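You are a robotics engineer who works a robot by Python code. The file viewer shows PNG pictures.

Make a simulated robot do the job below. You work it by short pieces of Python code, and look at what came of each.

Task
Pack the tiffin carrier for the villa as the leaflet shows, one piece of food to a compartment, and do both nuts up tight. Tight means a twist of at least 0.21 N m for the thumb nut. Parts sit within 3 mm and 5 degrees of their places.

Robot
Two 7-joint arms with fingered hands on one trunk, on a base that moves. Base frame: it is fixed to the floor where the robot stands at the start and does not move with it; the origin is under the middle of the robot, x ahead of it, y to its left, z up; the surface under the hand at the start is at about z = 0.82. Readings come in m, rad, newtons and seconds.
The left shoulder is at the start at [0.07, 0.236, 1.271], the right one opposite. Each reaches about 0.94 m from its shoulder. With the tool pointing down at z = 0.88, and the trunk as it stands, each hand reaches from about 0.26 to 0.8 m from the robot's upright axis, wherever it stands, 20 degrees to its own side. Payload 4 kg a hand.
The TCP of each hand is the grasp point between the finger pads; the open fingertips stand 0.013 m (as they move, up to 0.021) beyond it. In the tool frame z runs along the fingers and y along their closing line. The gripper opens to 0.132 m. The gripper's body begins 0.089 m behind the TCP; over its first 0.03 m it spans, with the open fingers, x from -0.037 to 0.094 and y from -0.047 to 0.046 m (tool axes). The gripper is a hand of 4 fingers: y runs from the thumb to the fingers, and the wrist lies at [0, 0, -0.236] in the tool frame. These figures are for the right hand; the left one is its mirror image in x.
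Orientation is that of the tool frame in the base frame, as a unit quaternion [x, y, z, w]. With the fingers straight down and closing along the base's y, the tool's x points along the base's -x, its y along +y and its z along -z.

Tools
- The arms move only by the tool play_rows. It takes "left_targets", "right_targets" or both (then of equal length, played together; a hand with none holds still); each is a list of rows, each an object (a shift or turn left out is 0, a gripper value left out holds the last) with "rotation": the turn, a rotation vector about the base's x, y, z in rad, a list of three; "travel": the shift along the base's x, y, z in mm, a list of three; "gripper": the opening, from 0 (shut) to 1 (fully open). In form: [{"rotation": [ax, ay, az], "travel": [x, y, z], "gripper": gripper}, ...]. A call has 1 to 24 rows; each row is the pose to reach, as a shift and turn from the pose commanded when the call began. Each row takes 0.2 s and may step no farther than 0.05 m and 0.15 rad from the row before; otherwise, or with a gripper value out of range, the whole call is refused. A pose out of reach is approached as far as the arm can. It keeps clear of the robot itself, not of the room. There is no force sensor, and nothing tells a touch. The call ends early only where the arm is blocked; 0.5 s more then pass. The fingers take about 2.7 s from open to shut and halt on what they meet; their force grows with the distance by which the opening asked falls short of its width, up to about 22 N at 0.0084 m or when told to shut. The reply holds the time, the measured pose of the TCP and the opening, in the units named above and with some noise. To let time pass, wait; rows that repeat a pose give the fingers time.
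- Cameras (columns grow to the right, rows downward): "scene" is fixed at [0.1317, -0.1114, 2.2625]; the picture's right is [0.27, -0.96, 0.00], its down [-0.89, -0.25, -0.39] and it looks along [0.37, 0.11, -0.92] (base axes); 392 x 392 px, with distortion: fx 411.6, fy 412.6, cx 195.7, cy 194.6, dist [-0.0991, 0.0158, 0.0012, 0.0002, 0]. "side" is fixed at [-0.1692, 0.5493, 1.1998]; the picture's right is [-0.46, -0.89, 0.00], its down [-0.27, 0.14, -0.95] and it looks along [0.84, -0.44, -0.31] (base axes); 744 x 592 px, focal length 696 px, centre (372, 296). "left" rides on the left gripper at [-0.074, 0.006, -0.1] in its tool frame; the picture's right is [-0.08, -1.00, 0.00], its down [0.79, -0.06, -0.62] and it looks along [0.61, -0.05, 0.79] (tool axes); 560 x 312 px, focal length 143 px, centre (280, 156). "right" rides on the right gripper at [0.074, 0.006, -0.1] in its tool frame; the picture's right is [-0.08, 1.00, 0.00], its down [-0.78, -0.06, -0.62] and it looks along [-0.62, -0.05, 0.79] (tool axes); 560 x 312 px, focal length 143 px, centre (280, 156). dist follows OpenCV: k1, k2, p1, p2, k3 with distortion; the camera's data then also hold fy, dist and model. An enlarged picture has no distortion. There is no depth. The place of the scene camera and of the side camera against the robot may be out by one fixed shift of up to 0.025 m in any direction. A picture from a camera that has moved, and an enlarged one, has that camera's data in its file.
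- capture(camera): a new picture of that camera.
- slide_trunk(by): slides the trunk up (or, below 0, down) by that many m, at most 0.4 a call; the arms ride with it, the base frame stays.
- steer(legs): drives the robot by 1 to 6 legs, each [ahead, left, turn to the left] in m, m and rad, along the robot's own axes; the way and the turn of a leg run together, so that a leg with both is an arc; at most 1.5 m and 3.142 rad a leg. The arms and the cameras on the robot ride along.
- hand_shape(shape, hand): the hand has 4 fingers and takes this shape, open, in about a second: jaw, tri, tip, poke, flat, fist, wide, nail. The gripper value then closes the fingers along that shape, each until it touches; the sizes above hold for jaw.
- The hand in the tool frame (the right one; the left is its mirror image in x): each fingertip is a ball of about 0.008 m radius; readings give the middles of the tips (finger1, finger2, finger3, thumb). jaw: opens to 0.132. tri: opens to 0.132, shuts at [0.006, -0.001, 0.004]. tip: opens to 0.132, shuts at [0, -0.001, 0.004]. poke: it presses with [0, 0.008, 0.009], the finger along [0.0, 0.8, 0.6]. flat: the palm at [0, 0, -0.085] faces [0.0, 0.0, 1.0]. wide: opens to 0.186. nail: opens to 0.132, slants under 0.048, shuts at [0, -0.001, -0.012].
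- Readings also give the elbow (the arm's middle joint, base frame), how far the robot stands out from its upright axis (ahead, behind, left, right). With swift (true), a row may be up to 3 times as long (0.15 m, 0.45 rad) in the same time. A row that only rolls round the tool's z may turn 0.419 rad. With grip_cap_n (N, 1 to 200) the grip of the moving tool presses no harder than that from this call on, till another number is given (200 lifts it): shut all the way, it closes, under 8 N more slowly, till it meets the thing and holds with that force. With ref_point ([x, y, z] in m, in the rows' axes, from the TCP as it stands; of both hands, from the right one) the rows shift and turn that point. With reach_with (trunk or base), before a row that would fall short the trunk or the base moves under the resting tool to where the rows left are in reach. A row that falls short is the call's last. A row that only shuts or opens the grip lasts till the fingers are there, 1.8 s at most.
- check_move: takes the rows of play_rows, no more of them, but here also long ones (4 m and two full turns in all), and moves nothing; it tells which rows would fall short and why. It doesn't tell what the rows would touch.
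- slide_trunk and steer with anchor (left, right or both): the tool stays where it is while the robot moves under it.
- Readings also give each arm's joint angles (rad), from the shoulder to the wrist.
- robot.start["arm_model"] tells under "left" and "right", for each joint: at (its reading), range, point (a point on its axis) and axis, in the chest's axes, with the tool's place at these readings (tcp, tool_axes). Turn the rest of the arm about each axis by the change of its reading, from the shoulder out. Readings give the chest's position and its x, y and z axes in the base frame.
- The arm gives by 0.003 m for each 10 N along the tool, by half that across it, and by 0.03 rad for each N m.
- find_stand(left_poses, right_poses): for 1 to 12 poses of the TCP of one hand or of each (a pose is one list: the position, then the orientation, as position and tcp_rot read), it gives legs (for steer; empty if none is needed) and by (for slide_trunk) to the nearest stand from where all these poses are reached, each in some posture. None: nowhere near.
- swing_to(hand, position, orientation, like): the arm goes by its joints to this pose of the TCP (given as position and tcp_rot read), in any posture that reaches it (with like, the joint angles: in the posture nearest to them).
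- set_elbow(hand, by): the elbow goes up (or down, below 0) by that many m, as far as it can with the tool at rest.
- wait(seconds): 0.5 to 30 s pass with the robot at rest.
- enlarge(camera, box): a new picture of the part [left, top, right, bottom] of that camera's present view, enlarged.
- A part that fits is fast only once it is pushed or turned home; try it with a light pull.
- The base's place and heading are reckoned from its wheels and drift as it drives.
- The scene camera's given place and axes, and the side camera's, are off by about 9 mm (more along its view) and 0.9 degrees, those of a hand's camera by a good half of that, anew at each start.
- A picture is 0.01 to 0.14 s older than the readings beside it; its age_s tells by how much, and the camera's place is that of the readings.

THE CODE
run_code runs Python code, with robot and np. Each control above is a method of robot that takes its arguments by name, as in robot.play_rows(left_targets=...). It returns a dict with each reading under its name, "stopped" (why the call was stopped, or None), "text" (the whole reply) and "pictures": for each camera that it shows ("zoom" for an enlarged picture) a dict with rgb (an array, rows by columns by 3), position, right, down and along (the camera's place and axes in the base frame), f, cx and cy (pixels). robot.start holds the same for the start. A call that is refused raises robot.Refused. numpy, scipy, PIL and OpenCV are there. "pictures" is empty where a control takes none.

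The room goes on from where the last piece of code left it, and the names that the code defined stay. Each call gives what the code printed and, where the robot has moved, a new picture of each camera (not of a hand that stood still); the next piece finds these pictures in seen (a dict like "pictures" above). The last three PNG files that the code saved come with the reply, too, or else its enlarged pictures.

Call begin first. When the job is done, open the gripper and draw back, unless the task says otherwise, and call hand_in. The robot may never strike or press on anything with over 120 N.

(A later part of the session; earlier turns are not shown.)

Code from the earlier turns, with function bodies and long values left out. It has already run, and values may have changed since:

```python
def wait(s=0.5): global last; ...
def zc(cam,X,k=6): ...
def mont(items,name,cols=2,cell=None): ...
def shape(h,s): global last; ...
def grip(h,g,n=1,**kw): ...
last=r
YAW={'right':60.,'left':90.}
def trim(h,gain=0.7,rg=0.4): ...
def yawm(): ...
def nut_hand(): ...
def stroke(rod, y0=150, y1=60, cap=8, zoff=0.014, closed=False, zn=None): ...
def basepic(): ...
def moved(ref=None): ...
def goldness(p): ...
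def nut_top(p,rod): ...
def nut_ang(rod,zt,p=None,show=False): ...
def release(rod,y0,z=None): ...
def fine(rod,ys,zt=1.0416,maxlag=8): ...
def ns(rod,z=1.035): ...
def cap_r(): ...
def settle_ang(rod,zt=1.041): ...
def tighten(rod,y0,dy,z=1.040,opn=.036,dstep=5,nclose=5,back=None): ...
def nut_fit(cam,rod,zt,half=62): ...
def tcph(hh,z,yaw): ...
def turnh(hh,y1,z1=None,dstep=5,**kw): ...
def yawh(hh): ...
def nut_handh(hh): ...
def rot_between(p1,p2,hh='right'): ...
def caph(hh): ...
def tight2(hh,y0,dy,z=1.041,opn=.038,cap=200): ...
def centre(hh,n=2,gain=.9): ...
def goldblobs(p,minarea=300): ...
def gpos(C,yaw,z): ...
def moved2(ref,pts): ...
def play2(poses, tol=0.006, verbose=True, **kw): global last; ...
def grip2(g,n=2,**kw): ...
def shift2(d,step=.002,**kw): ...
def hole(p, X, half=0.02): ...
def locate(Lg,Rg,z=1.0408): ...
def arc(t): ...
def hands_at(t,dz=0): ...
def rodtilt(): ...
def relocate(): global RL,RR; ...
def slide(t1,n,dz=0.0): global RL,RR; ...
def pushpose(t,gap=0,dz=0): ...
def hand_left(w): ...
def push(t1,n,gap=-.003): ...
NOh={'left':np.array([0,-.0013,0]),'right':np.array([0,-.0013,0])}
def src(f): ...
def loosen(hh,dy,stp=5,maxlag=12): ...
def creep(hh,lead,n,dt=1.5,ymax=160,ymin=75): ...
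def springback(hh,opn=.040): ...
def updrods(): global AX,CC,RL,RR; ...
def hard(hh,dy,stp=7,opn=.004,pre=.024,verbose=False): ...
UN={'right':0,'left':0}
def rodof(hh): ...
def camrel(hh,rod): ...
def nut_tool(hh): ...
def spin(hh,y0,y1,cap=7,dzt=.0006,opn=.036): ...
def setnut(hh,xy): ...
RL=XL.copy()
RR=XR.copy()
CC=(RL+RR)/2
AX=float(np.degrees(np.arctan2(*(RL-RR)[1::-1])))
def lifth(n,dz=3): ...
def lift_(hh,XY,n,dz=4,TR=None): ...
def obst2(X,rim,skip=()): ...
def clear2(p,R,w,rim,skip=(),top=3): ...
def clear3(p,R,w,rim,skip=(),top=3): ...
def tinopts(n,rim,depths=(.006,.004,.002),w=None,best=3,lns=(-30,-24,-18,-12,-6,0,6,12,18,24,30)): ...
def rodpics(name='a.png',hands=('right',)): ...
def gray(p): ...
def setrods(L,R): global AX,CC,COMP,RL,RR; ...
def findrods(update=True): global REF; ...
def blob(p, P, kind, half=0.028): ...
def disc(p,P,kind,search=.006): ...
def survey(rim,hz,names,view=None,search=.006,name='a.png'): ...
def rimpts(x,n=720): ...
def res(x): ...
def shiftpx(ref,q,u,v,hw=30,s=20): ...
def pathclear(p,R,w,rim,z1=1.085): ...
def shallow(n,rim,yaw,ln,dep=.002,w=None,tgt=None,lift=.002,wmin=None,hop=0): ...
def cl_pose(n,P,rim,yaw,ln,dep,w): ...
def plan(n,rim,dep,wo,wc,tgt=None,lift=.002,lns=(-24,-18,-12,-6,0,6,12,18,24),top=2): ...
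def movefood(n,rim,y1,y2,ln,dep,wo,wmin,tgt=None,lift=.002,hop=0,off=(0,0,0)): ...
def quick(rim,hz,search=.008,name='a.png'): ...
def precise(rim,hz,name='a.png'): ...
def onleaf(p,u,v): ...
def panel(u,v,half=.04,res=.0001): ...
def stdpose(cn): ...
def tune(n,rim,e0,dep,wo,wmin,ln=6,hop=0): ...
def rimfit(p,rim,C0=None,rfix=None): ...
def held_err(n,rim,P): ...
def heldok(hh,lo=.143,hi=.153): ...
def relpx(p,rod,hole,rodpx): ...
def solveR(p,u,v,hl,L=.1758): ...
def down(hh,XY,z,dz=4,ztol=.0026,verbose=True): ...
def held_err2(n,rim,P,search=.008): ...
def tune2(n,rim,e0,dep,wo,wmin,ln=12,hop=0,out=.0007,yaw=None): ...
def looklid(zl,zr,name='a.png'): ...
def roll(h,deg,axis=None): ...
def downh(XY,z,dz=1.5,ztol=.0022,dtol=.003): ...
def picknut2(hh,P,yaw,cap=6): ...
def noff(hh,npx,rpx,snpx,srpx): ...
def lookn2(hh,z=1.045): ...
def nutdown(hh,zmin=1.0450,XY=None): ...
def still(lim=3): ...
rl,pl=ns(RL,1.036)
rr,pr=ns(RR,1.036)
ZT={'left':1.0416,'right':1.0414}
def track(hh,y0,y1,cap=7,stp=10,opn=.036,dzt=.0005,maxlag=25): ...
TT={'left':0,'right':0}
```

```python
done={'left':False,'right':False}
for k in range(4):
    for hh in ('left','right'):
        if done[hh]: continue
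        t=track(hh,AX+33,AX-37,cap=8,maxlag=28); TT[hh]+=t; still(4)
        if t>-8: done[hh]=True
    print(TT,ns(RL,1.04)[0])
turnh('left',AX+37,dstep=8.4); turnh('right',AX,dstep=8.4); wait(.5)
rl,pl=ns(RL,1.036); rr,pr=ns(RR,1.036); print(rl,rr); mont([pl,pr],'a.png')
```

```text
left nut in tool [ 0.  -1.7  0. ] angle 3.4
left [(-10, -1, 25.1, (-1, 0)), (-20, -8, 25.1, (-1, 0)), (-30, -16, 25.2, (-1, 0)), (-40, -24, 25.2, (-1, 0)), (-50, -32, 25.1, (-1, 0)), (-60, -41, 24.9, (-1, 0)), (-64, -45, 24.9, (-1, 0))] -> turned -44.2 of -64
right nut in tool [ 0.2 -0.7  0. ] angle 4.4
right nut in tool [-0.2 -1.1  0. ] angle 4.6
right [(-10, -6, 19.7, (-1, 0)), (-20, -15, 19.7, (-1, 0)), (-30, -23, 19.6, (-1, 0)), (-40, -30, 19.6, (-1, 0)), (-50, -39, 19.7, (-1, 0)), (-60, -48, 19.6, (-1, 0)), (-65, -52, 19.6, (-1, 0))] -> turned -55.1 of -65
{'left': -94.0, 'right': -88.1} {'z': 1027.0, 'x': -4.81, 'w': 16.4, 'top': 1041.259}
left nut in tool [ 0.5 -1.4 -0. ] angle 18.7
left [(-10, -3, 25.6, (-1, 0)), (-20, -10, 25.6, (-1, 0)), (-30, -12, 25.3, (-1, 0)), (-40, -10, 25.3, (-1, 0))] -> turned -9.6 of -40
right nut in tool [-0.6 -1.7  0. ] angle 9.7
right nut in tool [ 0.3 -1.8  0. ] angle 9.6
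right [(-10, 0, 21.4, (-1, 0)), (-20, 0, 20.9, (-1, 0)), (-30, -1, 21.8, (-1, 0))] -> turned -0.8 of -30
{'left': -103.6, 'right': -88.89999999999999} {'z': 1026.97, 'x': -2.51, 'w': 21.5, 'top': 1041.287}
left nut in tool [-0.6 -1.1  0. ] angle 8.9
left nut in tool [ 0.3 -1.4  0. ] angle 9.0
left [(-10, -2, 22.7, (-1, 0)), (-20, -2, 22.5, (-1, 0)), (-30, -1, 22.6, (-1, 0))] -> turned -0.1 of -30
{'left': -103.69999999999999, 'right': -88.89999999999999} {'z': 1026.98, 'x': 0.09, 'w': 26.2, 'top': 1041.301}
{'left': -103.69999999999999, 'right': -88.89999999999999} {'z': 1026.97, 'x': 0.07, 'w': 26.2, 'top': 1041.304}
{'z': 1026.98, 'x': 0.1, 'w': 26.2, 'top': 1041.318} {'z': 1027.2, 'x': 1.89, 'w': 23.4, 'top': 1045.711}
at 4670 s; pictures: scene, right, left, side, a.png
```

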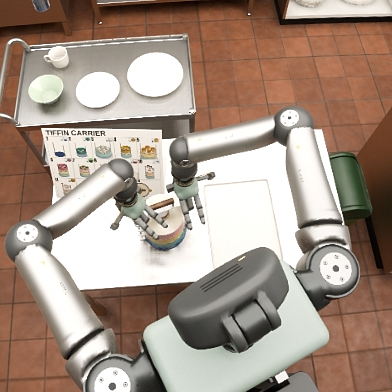

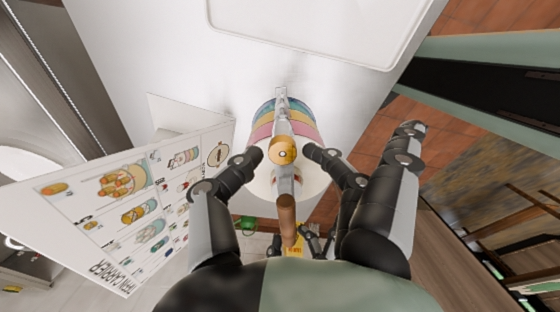

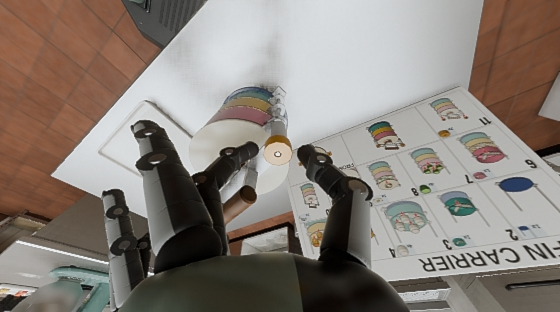

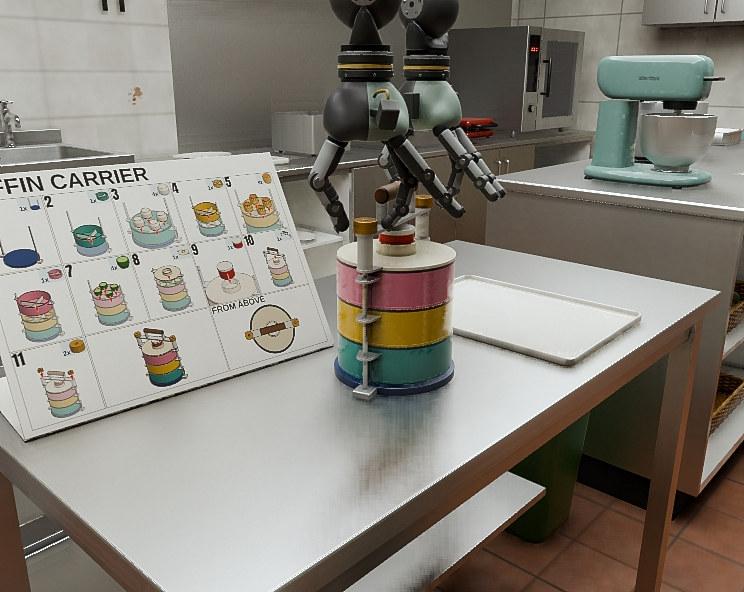

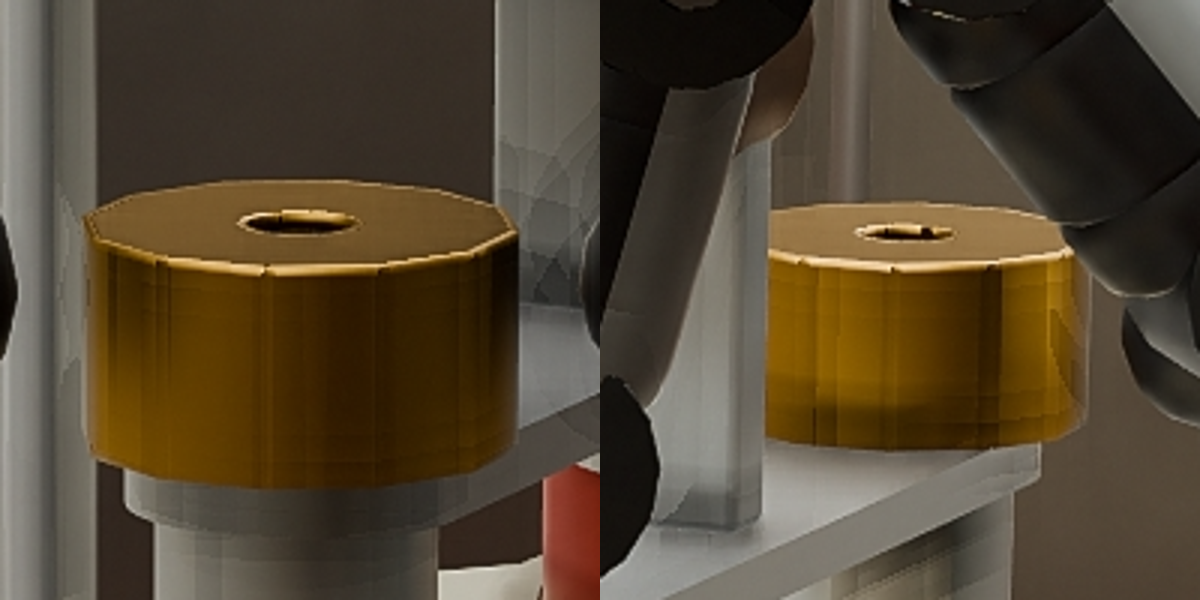

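```python
ZT={'left':1.0408,'right':1.0408}; TH={'left':0.,'right':0.}
turnh('right',AX,1.07); shape('right','jaw'); grip('right',.042/.132,2,grip_cap_n=200); print(last['right_fingertips'])
NOh['right']=np.array([-.0075,-.0013,0]); turnh('right',AX+24,1.07,dstep=8); turnh('right',AX+24,1.0415); wait(.5); centre('right',3)
turnh('left',AX,1.041,dstep=8); wait(.5); aL=centre('left',3); yl=AX+((aL-AX+15)%30-15); turnh('left',yl); wait(.5); centre('left',3)
print(updrods()); REF=basepic(); REF0=REF
a=nut_handh('right'); b=nut_handh('left'); c=zc('side',np.r_[CC[:2],1.05],4)
mont([a,b,c],'a.png',3); print(last['left_fingertips'],last['right_fingertips'])
```

```text
[[0.0229, 0.0285, 0.0069], [0.0, 0.0279, 0.005], [-0.0231, 0.0277, 0.0053], [0.0004, -0.0324, 0.0044]]
right nut in tool [-6.8 -1.1  0.2] angle 9.0
right nut in tool [-7.5 -1.3  0.2] angle 8.8
left nut in tool [ 0.9 -2.  -0.3] angle 8.5
left nut in tool [ 0.  -2.1 -0.3] angle 8.7
left nut in tool [-0.3 -1.3 -0.3] angle 8.4
left nut in tool [ 0.5 -0.9 -0.3] angle 8.8
left nut in tool [-0.1 -1.3 -0.3] angle 8.8
rods [0.5425 0.192 ] [0.6435 0.0535] ax 126.1 off [-8.2 -1.5] angles 8.8 8.9
(8.8, 8.9)
[[-0.0224, 0.1002, -0.0103], [0.0004, 0.0259, 0.0054], [0.023, 0.1033, -0.0118], [0.0008, -0.0282, 0.0037]] [[0.0231, 0.0287, 0.0048], [0.0, 0.0279, 0.005], [-0.0226, 0.0295, 0.005], [0.0001, -0.0308, 0.0037]]
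at 4685 s; pictures: scene, right, left, side
```

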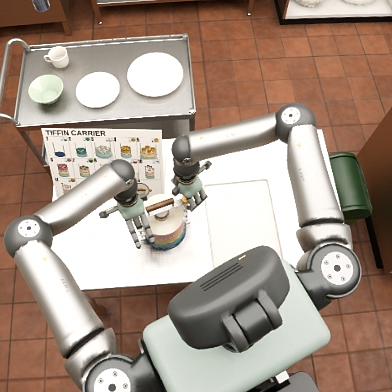

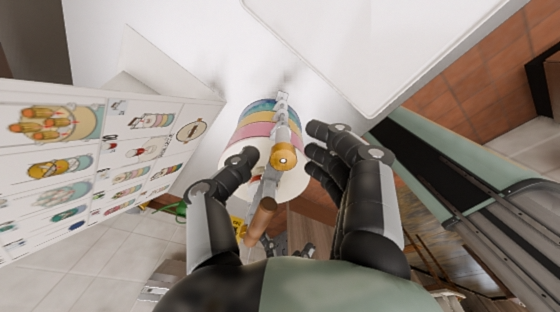

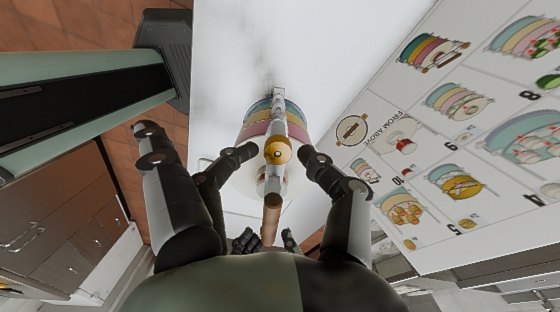

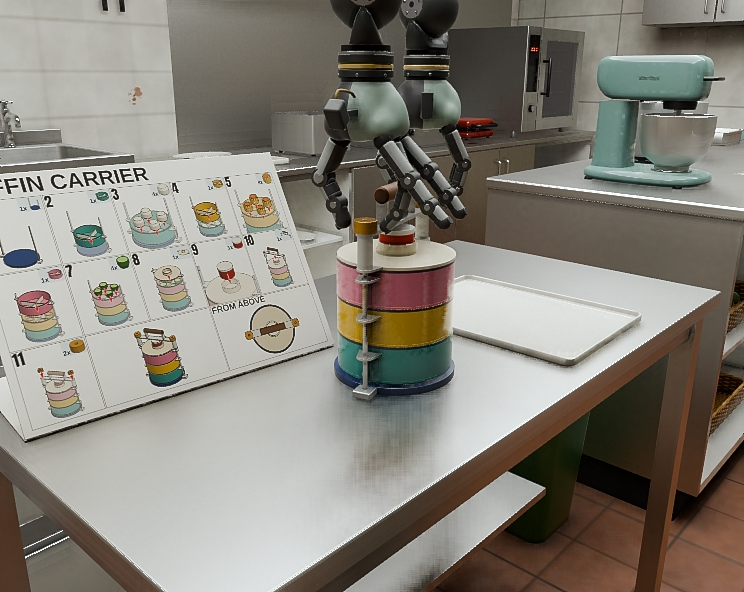

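```python
grip('left',.025/.132,2,grip_cap_n=200); print(last['left_grip_width'],moved())
t1,pics,ok=hard('right',-30); TH['right']+=t1
grip('left',.04/.132,1); wait(.5); print(updrods(),TH,moved(REF0))
mont(pics+[nut_handh('left')],'a.png',2)
```

```text
0.0248 [(0, 0, 1.0), (0, 0, 1.0)]
[(0, 0, 18.5, np.float64(-7.3), np.float64(-0.3)), (-6, -4, 15.9, np.float64(-7.9), np.float64(-1.1)), (-12, -10, 15.8, np.float64(-7.9), np.float64(0.0)), (-18, -16, 15.8, np.float64(-7.8), np.float64(-0.8)), (-24, -22, 15.8, np.float64(-7.9), np.float64(0.4)), (-30, -28, 15.8, np.float64(-7.7), np.float64(0.4))]
right spring-back ([-0.015, 0.22, -0.66], 0.154) j7 0.007 dp [-0.5 -0.6 -1.1] tq 0.384
nut turned -27.3 [(0, 0, 1.0), (0, 0, 1.0)]
rods [0.5425 0.1921] [0.6445 0.0516] ax 126.0 off [-7.7 -2.4] angles 8.9 12.0
(8.9, 12.0) {'left': 0.0, 'right': np.float64(-27.300000000000004)} [(0, 0, 1.0), (0, 0, 1.0)]
at 4696 s; pictures: scene, right, side, a.png
```

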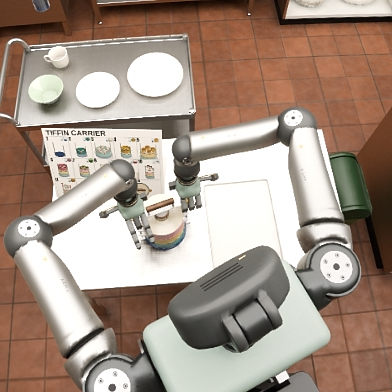

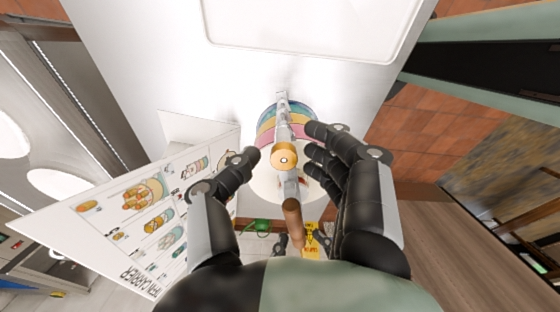

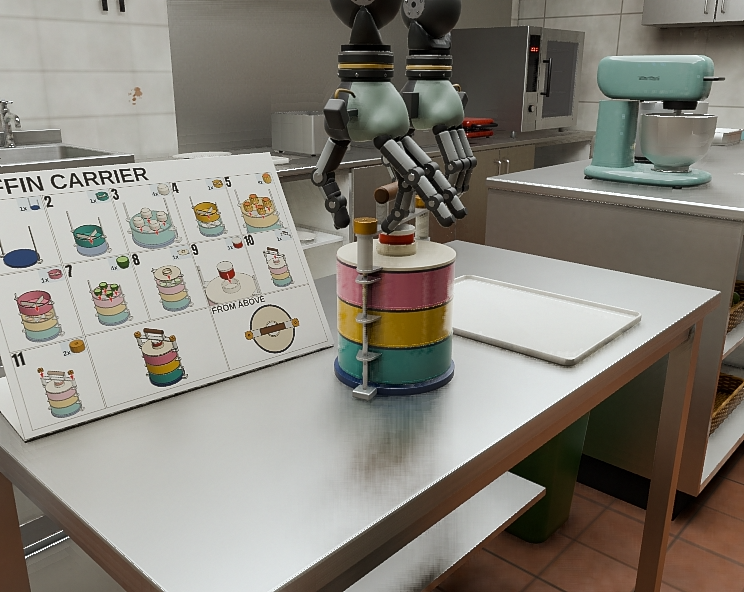

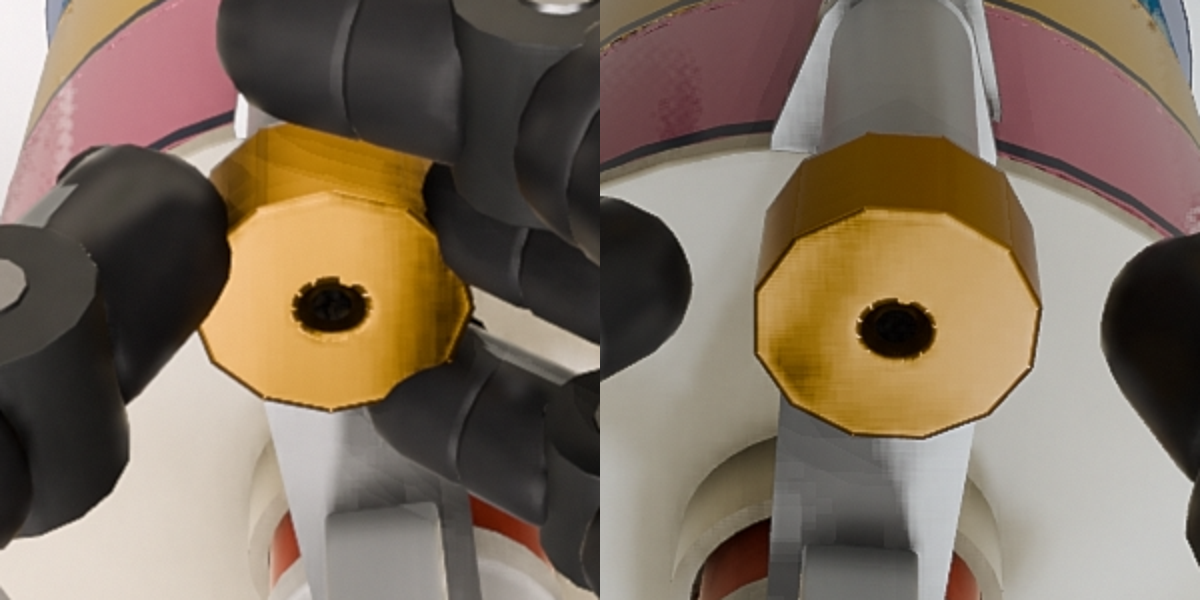

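```python
def stroke3(hh,ys,dy):
    oh='left' if hh=='right' else 'right'
    global REF
    turnh(hh,ys,dstep=8); wait(.5); centre(hh,3); centre(oh,3); a0=updrods(); REF=basepic()
    grip(oh,.025/.132,2,grip_cap_n=200)
    t1,pics,ok=hard(hh,dy); TH[hh]+=t1
    grip(oh,.04/.132,1); wait(.5); a1=updrods(); k=0 if oh=='left' else 1
    print('other nut turned',round((a1[k]-a0[k]+15)%30-15,1),TH,'carrier',moved(REF0)); return t1,pics,ok
PICS=[]
for k in range(2):
    t1,pics,ok=stroke3('right',AX+24,-35); PICS+=pics
    if not ok or t1>-15: break
mont(PICS,'a.png',2)
```

```text
right nut in tool [-7.5 -1.1  0.2] angle 12.6
left nut in tool [ 0.  -1.3 -0.3] angle 8.7
rods [0.5426 0.192 ] [0.6442 0.0527] ax 126.1 off [-7.9 -1.9] angles 8.6 12.6
[(0, 0, 20.3, np.float64(-8.7), np.float64(0.4)), (-7, -1, 18.7, np.float64(-8.8), np.float64(-1.1)), (-14, 0, 17.2, np.float64(-9.8), np.float64(-0.5)), (-21, -8, 16.9, np.float64(-9.7), np.float64(-0.4)), (-28, -13, 16.8, np.float64(-9.6), np.float64(-0.4)), (-35, -18, 16.7, np.float64(-9.7), np.float64(-0.6))]
right spring-back ([0.296, 0.201, -0.338], 0.205) j7 0.009 dp [-1.4  3.   0.6] tq 0.197
nut turned -18.0 [(0, 0, 0.99), (0, 0, 1.0)]
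rods [0.5426 0.1921] [0.6433 0.0538] ax 126.1 off [-8.3 -1.2] angles 8.6 24.4
other nut turned 0.0 {'left': 0.0, 'right': np.float64(-45.300000000000004)} carrier [(0, 0, 0.99), (0, 0, 1.0)]
right nut in tool [-7.9 -0.6  0.2] angle 24.8
right nut in tool [-7.9 -0.7  0.2] angle 24.7
right nut in tool [-7.  -1.5  0.2] angle 24.3
left nut in tool [-0.  -1.4 -0.3] angle 8.7
rods [0.5426 0.1921] [0.6448 0.0529] ax 126.3 off [-7.6 -1.7] angles 8.7 24.3
[(0, 0, 16.9, np.float64(-7.2), np.float64(0.1)), (-7, -2, 15.3, np.float64(-7.5), np.float64(-0.8)), (-14, -9, 15.3, np.float64(-7.7), np.float64(-0.1)), (-21, -17, 15.3, np.float64(-7.8), np.float64(-1.0)), (-28, -23, 15.3, np.float64(-7.9), np.float64(-1.4)), (-35, -28, 15.1, np.float64(-7.8), np.float64(0.0))]
right spring-back ([0.145, 0.026, -0.312], 0.139) j7 0.009 dp [-1.2  0.8 -0.4] tq 0.182
nut turned -28.0 [(-1, -1, 0.99), (2, 0, 1.0)]
rods [0.5433 0.1921] [0.6428 0.0498] ax 125.0 off [-8.2 -3.3] angles 7.7 25.8
other nut turned -1.0 {'left': 0.0, 'right': np.float64(-73.30000000000001)} carrier [(-1, -1, 0.99), (2, 0, 1.0)]
at 4724 s; pictures: scene, right, side, a.png
```

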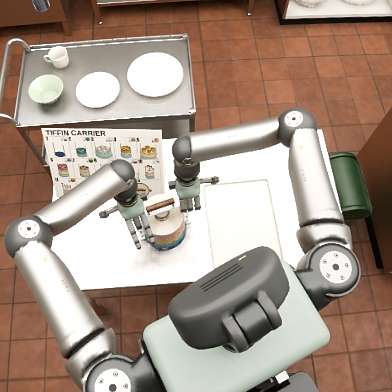

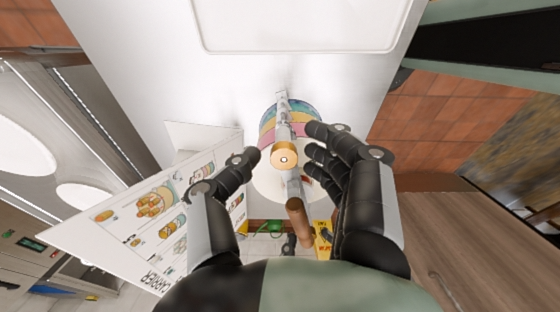

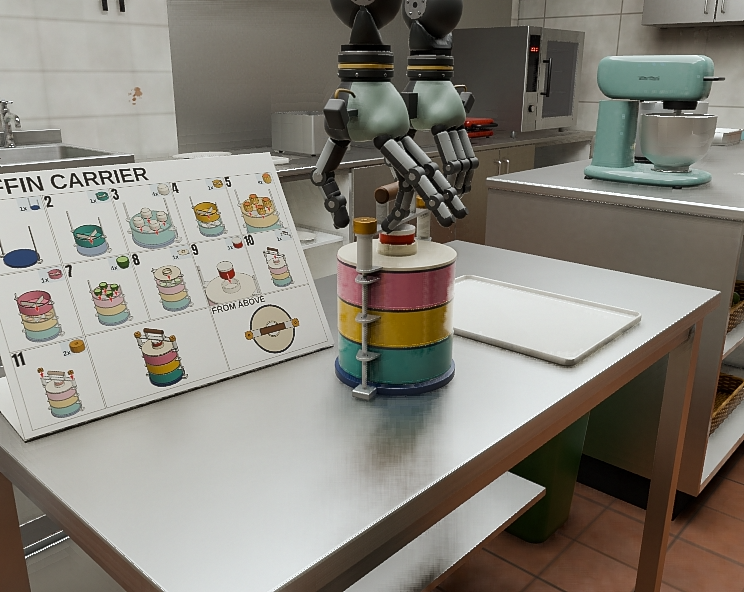

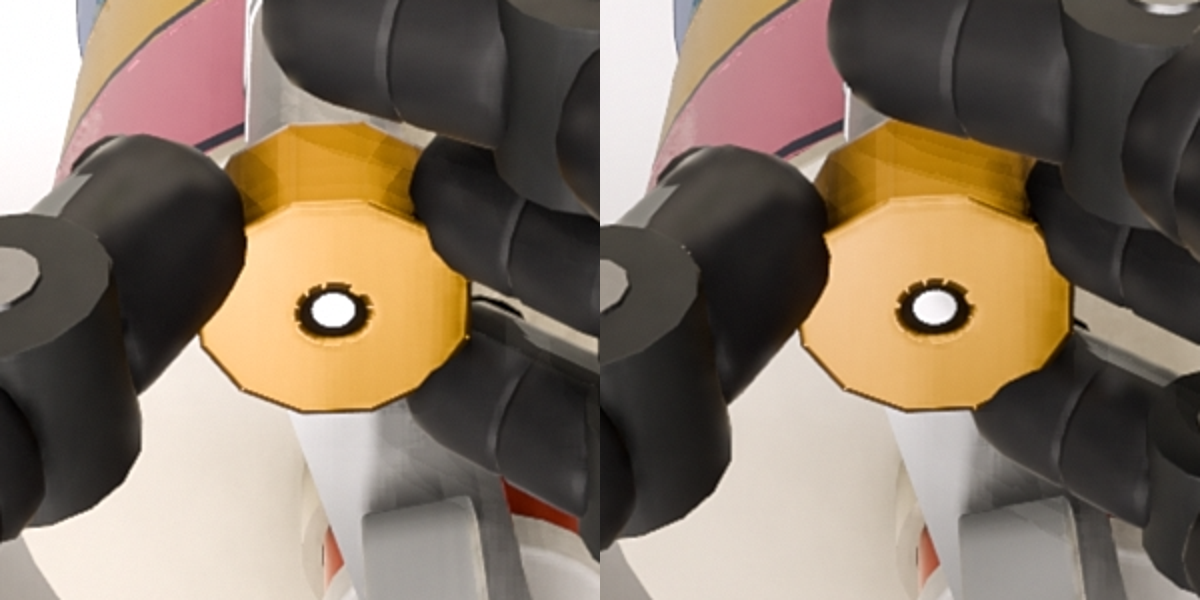

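```python
PICS=[]
for k in range(2):
    t1,pics,ok=stroke3('right',AX+24,-35); PICS+=pics
    if not ok or t1>-10: break
mont(PICS,'a.png',2)
```

```text
right nut in tool [-8.  -0.5  0.2] angle 25.2
right nut in tool [-7.2 -0.8  0.2] angle 25.7
left nut in tool [ 0.5 -1.8 -0.3] angle 8.1
left nut in tool [-0.1 -1.4 -0.3] angle 8.3
rods [0.5421 0.1925] [0.6432 0.051 ] ax 125.5 off [-8.6 -2.5] angles 8.3 25.6
[(0, 1, 20.2, np.float64(-8.1), np.float64(-0.6)), (-7, 0, 18.7, np.float64(-8.5), np.float64(-0.1)), (-14, 0, 18.2, np.float64(-9.0), np.float64(-1.8)), (-21, -1, 16.9, np.float64(-9.2), np.float64(-0.9)), (-28, -5, 17.0, np.float64(-9.5), np.float64(-0.8)), (-35, -10, 17.1, np.float64(-9.7), np.float64(-0.9))]
right spring-back ([0.026, 0.082, -0.422], 0.354) j7 0.012 dp [-0.4  1.9  0.7] tq 0.246
nut turned -9.4 [(0, 0, 0.98), (1, 0, 1.0)]
rods [0.5424 0.1926] [0.6417 0.0514] ax 125.1 off [-9.2 -2.2] angles 7.7 15.8
other nut turned -0.6 {'left': 0.0, 'right': np.float64(-82.70000000000002)} carrier [(-1, -1, 0.97), (3, 0, 1.0)]
at 4741 s; pictures: scene, side, a.png
```

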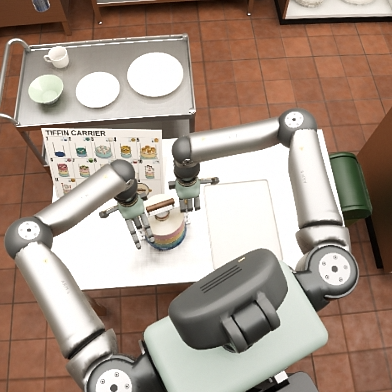

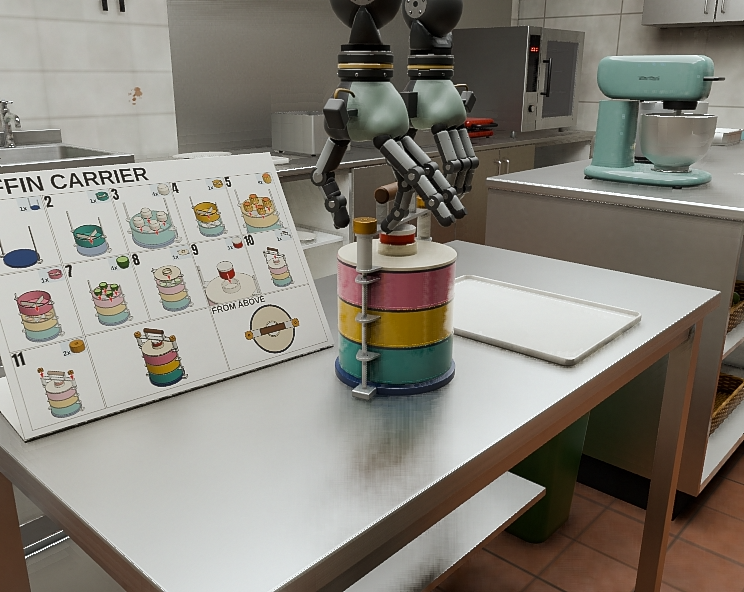

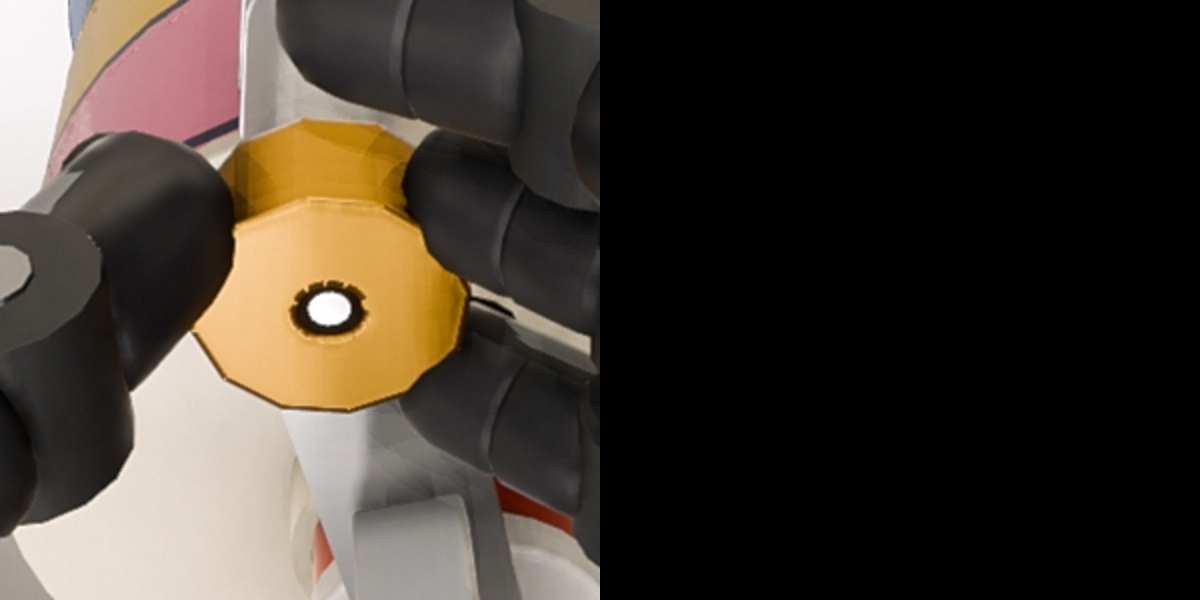

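```python
turnh('right',AX,dstep=8); turnh('right',AX,1.07); shape('right','tip'); grip('right',.042/.132,2,grip_cap_n=200)
NOh['right']=np.array([0,-.0013,0]); turnh('right',AX,1.07); turnh('right',AX,1.041); wait(.5); aR=centre('right',3)
yr=AX+((aR-AX+15)%30-15); turnh('right',yr); wait(.5); centre('right',2)
turnh('left',YAW['left'],1.07); shape('left','tri'); grip('left',.042/.132,2); print(last['left_fingertips'])
NOh['left']=np.array([-.0072,-.0013,0]); turnh('left',AX+28,1.07,dstep=8); turnh('left',AX+28,1.0408); wait(.5); centre('left',3)
a=nut_handh('left')
t1,pics,ok=stroke3('left',AX+28,-30)
mont([a]+pics,'a.png',2)
```

```text
right nut in tool [ 1.2 -0.3 -0.3] angle 16.2
right nut in tool [-0.4 -1.2 -0.3] angle 16.4
right nut in tool [-0.4 -0.9 -0.3] angle 16.2
[[-0.0229, 0.0281, 0.0051], [-0.0003, 0.0286, 0.0044], [0.0232, 0.1036, -0.0125], [-0.0001, -0.0303, 0.0038]]
left nut in tool [-7.8 -1.3 -0.5] angle 7.4
left nut in tool [-7.7 -1.3 -0.5] angle 7.0
right nut in tool [-0.4 -1.3 -0.3] angle 16.1
rods [0.5429 0.194 ] [0.6433 0.0503] ax 124.9 off [-8.2 -2.1] angles 7.0 16.1
[(0, 0, 18.6, np.float64(-7.5), np.float64(0.2)), (-6, -1, 17.8, np.float64(-7.6), np.float64(0.2)), (-12, -7, 17.9, np.float64(-7.5), np.float64(-0.1)), (-18, -11, 17.8, np.float64(-7.7), np.float64(-1.7)), (-24, -18, 17.8, np.float64(-7.5), np.float64(-0.2)), (-30, -24, 17.0, np.float64(-7.6), np.float64(0.0))]
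left spring-back ([0.113, -0.137, -0.573], 0.038) j7 -0.005 dp [-0.9  0.3  0.2] tq 0.333
nut turned -23.0 [(0, 0, 1.0), (0, 0, 1.0)]
rods [0.5426 0.1944] [0.6433 0.0503] ax 124.9 off [-8.3 -1.9] angles 14.3 16.0
other nut turned -0.1 {'left': np.float64(-23.0), 'right': np.float64(-82.70000000000002)} carrier [(-1, -1, 0.97), (3, 0, 1.0)]
at 4774 s; pictures: scene, right, left, side, a.png
```

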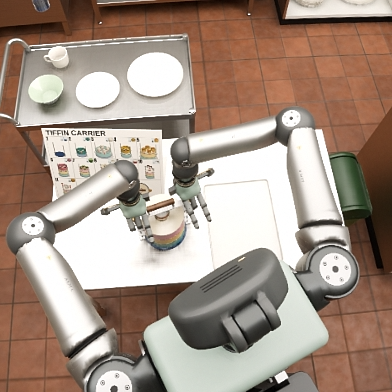

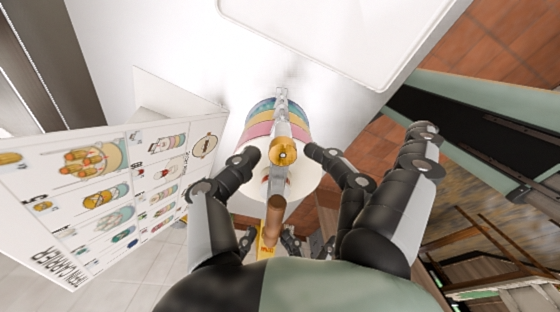

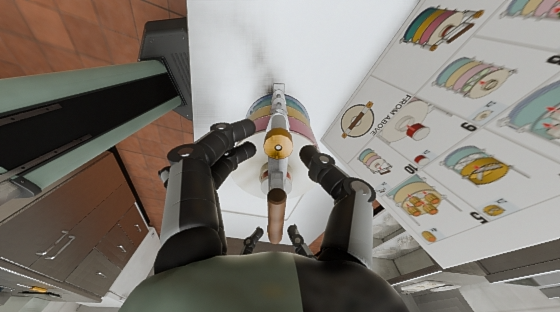

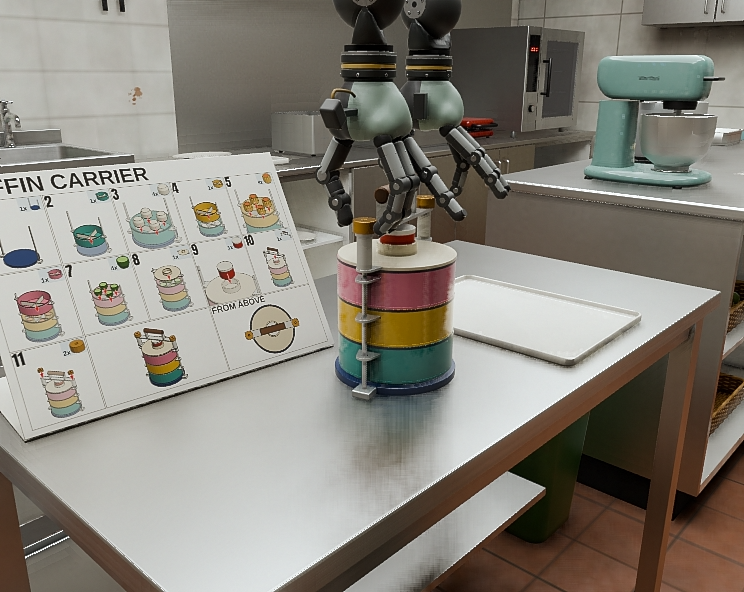

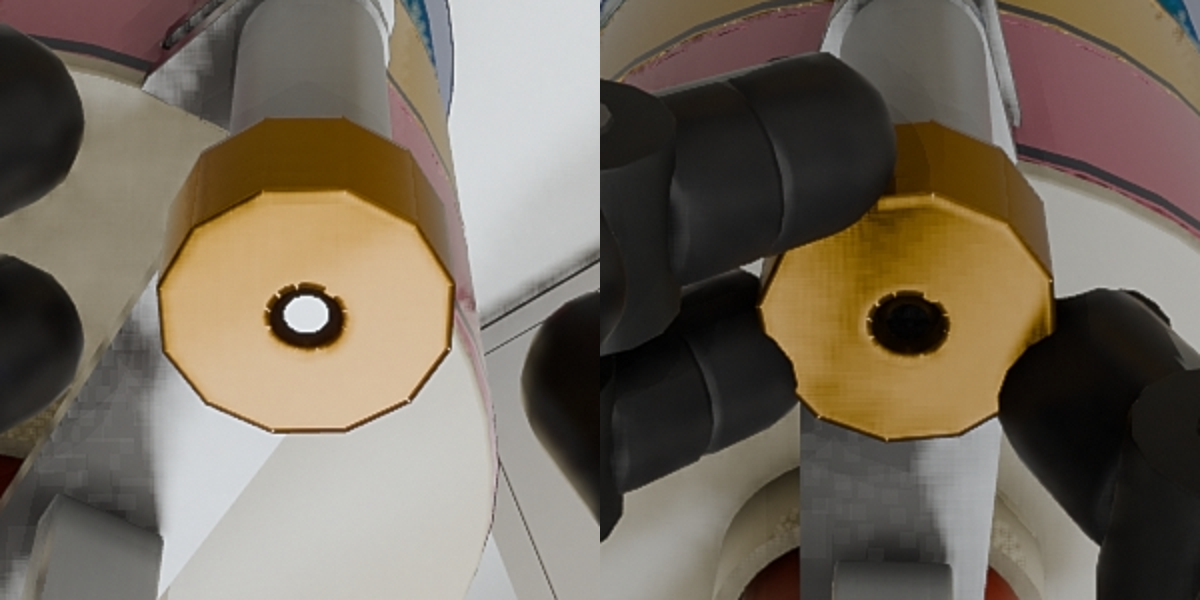

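```python
PICS=[]
for k in range(3):
    t1,pics,ok=stroke3('left',AX+28,-38); PICS+=pics
    if not ok or t1>-10: break
mont(PICS,'a.png',3)
```

```text
left nut in tool [-8.3 -1.5 -0.5] angle 14.3
left nut in tool [-7.1 -1.  -0.5] angle 14.2
right nut in tool [-0.5 -1.3 -0.3] angle 16.1
rods [0.5431 0.1923] [0.6432 0.0503] ax 125.2 off [-8.1 -2.9] angles 14.2 16.0
[(0, 0, 22.3, np.float64(-7.4), np.float64(1.2)), (-6, -1, 21.2, np.float64(-7.9), np.float64(0.5)), (-13, 0, 21.2, np.float64(-8.6), np.float64(-0.2)), (-19, -1, 21.2, np.float64(-9.0), np.float64(0.9)), (-25, -2, 20.6, np.float64(-9.2), np.float64(0.9)), (-32, -7, 20.6, np.float64(-9.3), np.float64(-0.5)), (-38, -12, 20.6, np.float64(-9.6), np.float64(0.0))]
left spring-back ([0.409, 0.115, -0.344], 0.125) j7 -0.009 dp [-2.3  1.4 -0.2] tq 0.200
nut turned -12.1 [(0, 0, 1.0), (0, 0, 1.0)]
rods [0.542  0.1944] [0.6432 0.0503] ax 125.1 off [-8.7 -1.9] angles 2.7 16.0
other nut turned 0.0 {'left': np.float64(-35.1), 'right': np.float64(-82.70000000000002)} carrier [(-1, -1, 0.97), (3, 0, 1.0)]
left nut in tool [-6.7 -1.1 -0.5] angle 2.3
right nut in tool [-0.4 -1.5 -0.3] angle 16.1
rods [0.5425 0.1948] [0.6432 0.0504] ax 124.9 off [-8.4 -1.6] angles 2.3 16.0
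[(0, 0, 20.0, np.float64(-6.9), np.float64(-0.7)), (-6, -1, 19.1, np.float64(-6.3), np.float64(-1.0)), (-13, -5, 18.5, np.float64(-6.3), np.float64(-1.1)), (-19, -9, 18.6, np.float64(-6.2), np.float64(-1.0)), (-25, -12, 18.2, np.float64(-5.9), np.float64(0.3)), (-32, -12, 17.9, np.float64(-5.4), np.float64(-0.3)), (-38, -13, 17.5, np.float64(-6.3), np.float64(-1.8))]
left spring-back ([-0.036, -0.03, -1.508], 0.058) j7 -0.003 dp [-0.8 -0.7  1.3] tq 0.877
nut turned -10.8 [(0, 0, 0.99), (0, 0, 1.0)]
rods [0.5436 0.1937] [0.6432 0.0503] ax 124.8 off [-7.8 -2.2] angles 21.5 16.0
other nut turned 0.0 {'left': np.float64(-45.900000000000006), 'right': np.float64(-82.70000000000002)} carrier [(-1, -1, 0.98), (3, 0, 1.0)]
left nut in tool [-6.4 -1.3 -0.5] angle 21.0
left nut in tool [-7.4 -1.6 -0.5] angle 20.8
right nut in tool [-0.5 -1.3 -0.3] angle 16.2
rods [0.542  0.1928] [0.6433 0.0504] ax 125.4 off [-8.6 -2.6] angles 20.8 16.1
[(0, 0, 21.1, np.float64(-7.7), np.float64(0.5)), (-6, 0, 19.8, np.float64(-8.0), np.float64(0.4)), (-13, -3, 19.8, np.float64(-8.2), np.float64(-0.1)), (-19, -9, 19.8, np.float64(-8.3), np.float64(-0.2)), (-25, -14, 19.8, np.float64(-8.3), np.float64(-0.3)), (-32, -21, 19.8, np.float64(-8.5), np.float64(0.3)), (-38, -26, 19.8, np.float64(-8.4), np.float64(0.4))]
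left spring-back ([0.71, -0.015, -1.494], 0.091) j7 -0.009 dp [-2.3 -1.   0.1] tq 0.869
nut turned -26.3 [(0, 0, 1.0), (0, 0, 1.0)]
rods [0.5433 0.1928] [0.6432 0.0503] ax 125.0 off [-8.  -2.7] angles 24.6 16.1
other nut turned 0.0 {'left': np.float64(-72.2), 'right': np.float64(-82.70000000000002)} carrier [(-1, -1, 0.98), (3, 0, 1.0)]
at 4819 s; pictures: scene, left, side, a.png
```

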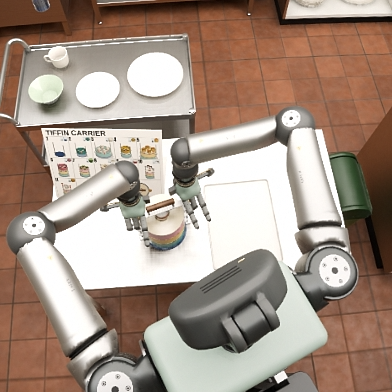

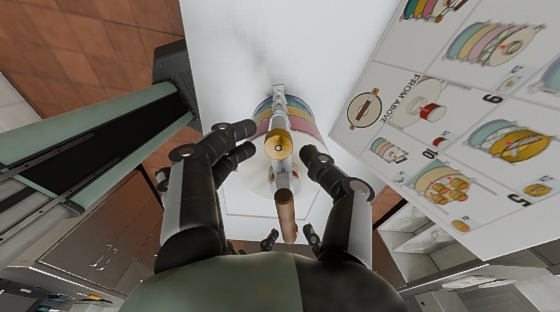

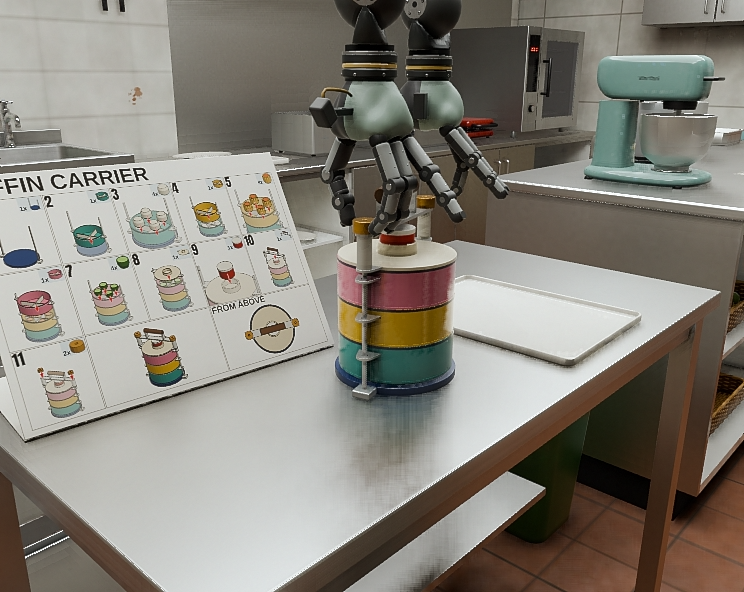

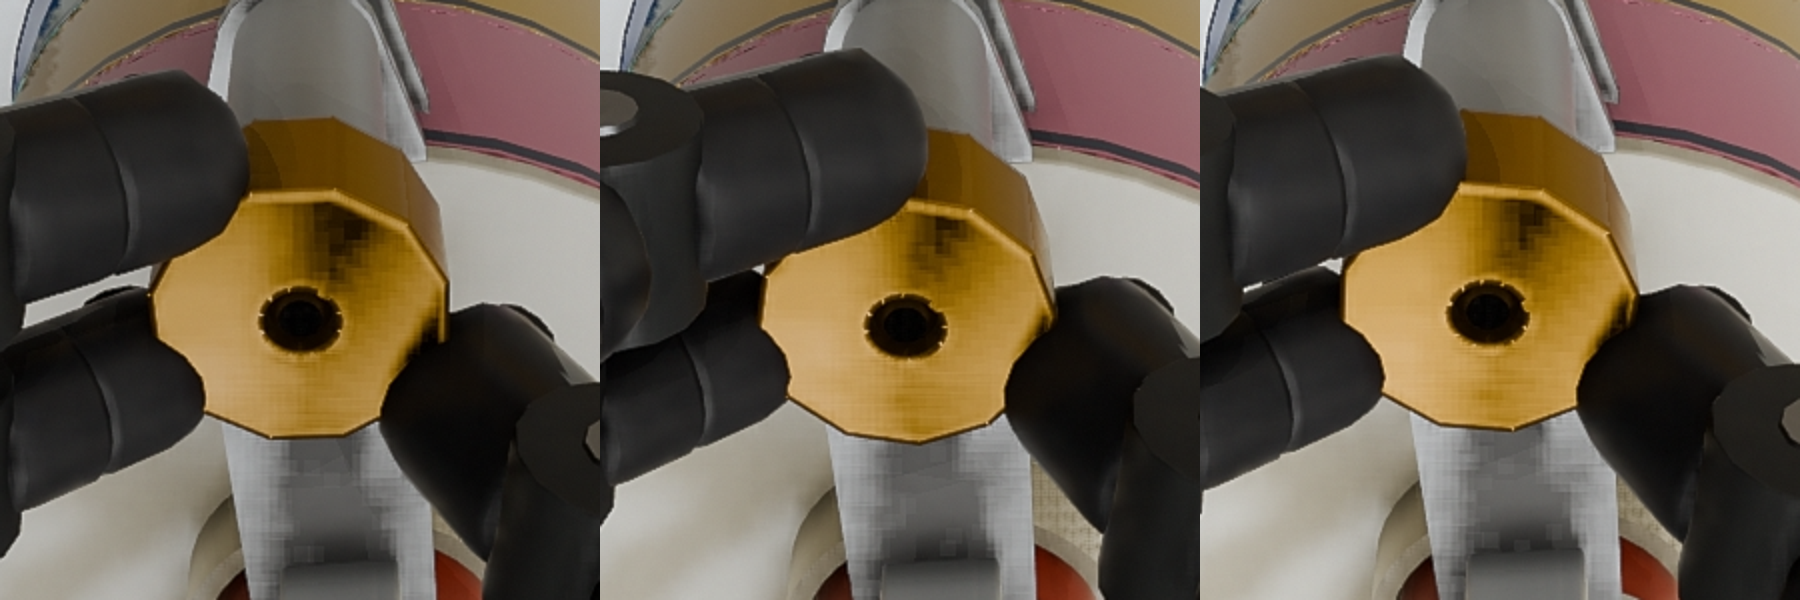

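```python
PICS=[]; NOh['left']=np.array([-.0074,-.0013,0])
for k in range(3):
    t1,pics,ok=stroke3('left',AX+28,-38); PICS+=pics
    if not ok or t1>-6: break
mont(PICS,'a.png',3)
```

```text
left nut in tool [-8.3 -0.9 -0.5] angle 23.9
left nut in tool [-7.5 -1.4 -0.5] angle 24.0
right nut in tool [-0.5 -1.3 -0.3] angle 16.1
rods [0.5418 0.1946] [0.6432 0.0503] ax 125.1 off [-8.8 -1.8] angles 24.1 16.1
stop [(0, 1, 0.96), (0, 0, 1.0)]
[(0, 0, 20.8, np.float64(-7.6), np.float64(0.3)), (-6, 0, 20.5, np.float64(-7.8), np.float64(1.6)), (-13, 1, 19.7, np.float64(-9.0), np.float64(-0.8)), (-19, 1, 19.4, np.float64(-9.9), np.float64(-0.6)), (-25, 0, 19.7, np.float64(-10.6), np.float64(-1.5)), (-32, -1, 19.6, np.float64(-10.6), np.float64(-1.3)), (-38, 0, 19.1, np.float64(-12.6), np.float64(-0.1))]
left spring-back ([0.635, 0.024, 0.436], 0.167) j7 -0.005 dp [-0.2  5.3  0.6] tq -0.254
nut turned 0.9 [(0, 0, 0.99), (0, 0, 1.0)]
rods [0.5435 0.194 ] [0.6431 0.0503] ax 124.7 off [-8.  -2.1] angles 24.6 16.1
other nut turned 0.0 {'left': np.float64(-71.30000000000001), 'right': np.float64(-82.70000000000002)} carrier [(-1, -1, 0.98), (3, 0, 1.0)]
at 4834 s; pictures: scene, side, a.png
```

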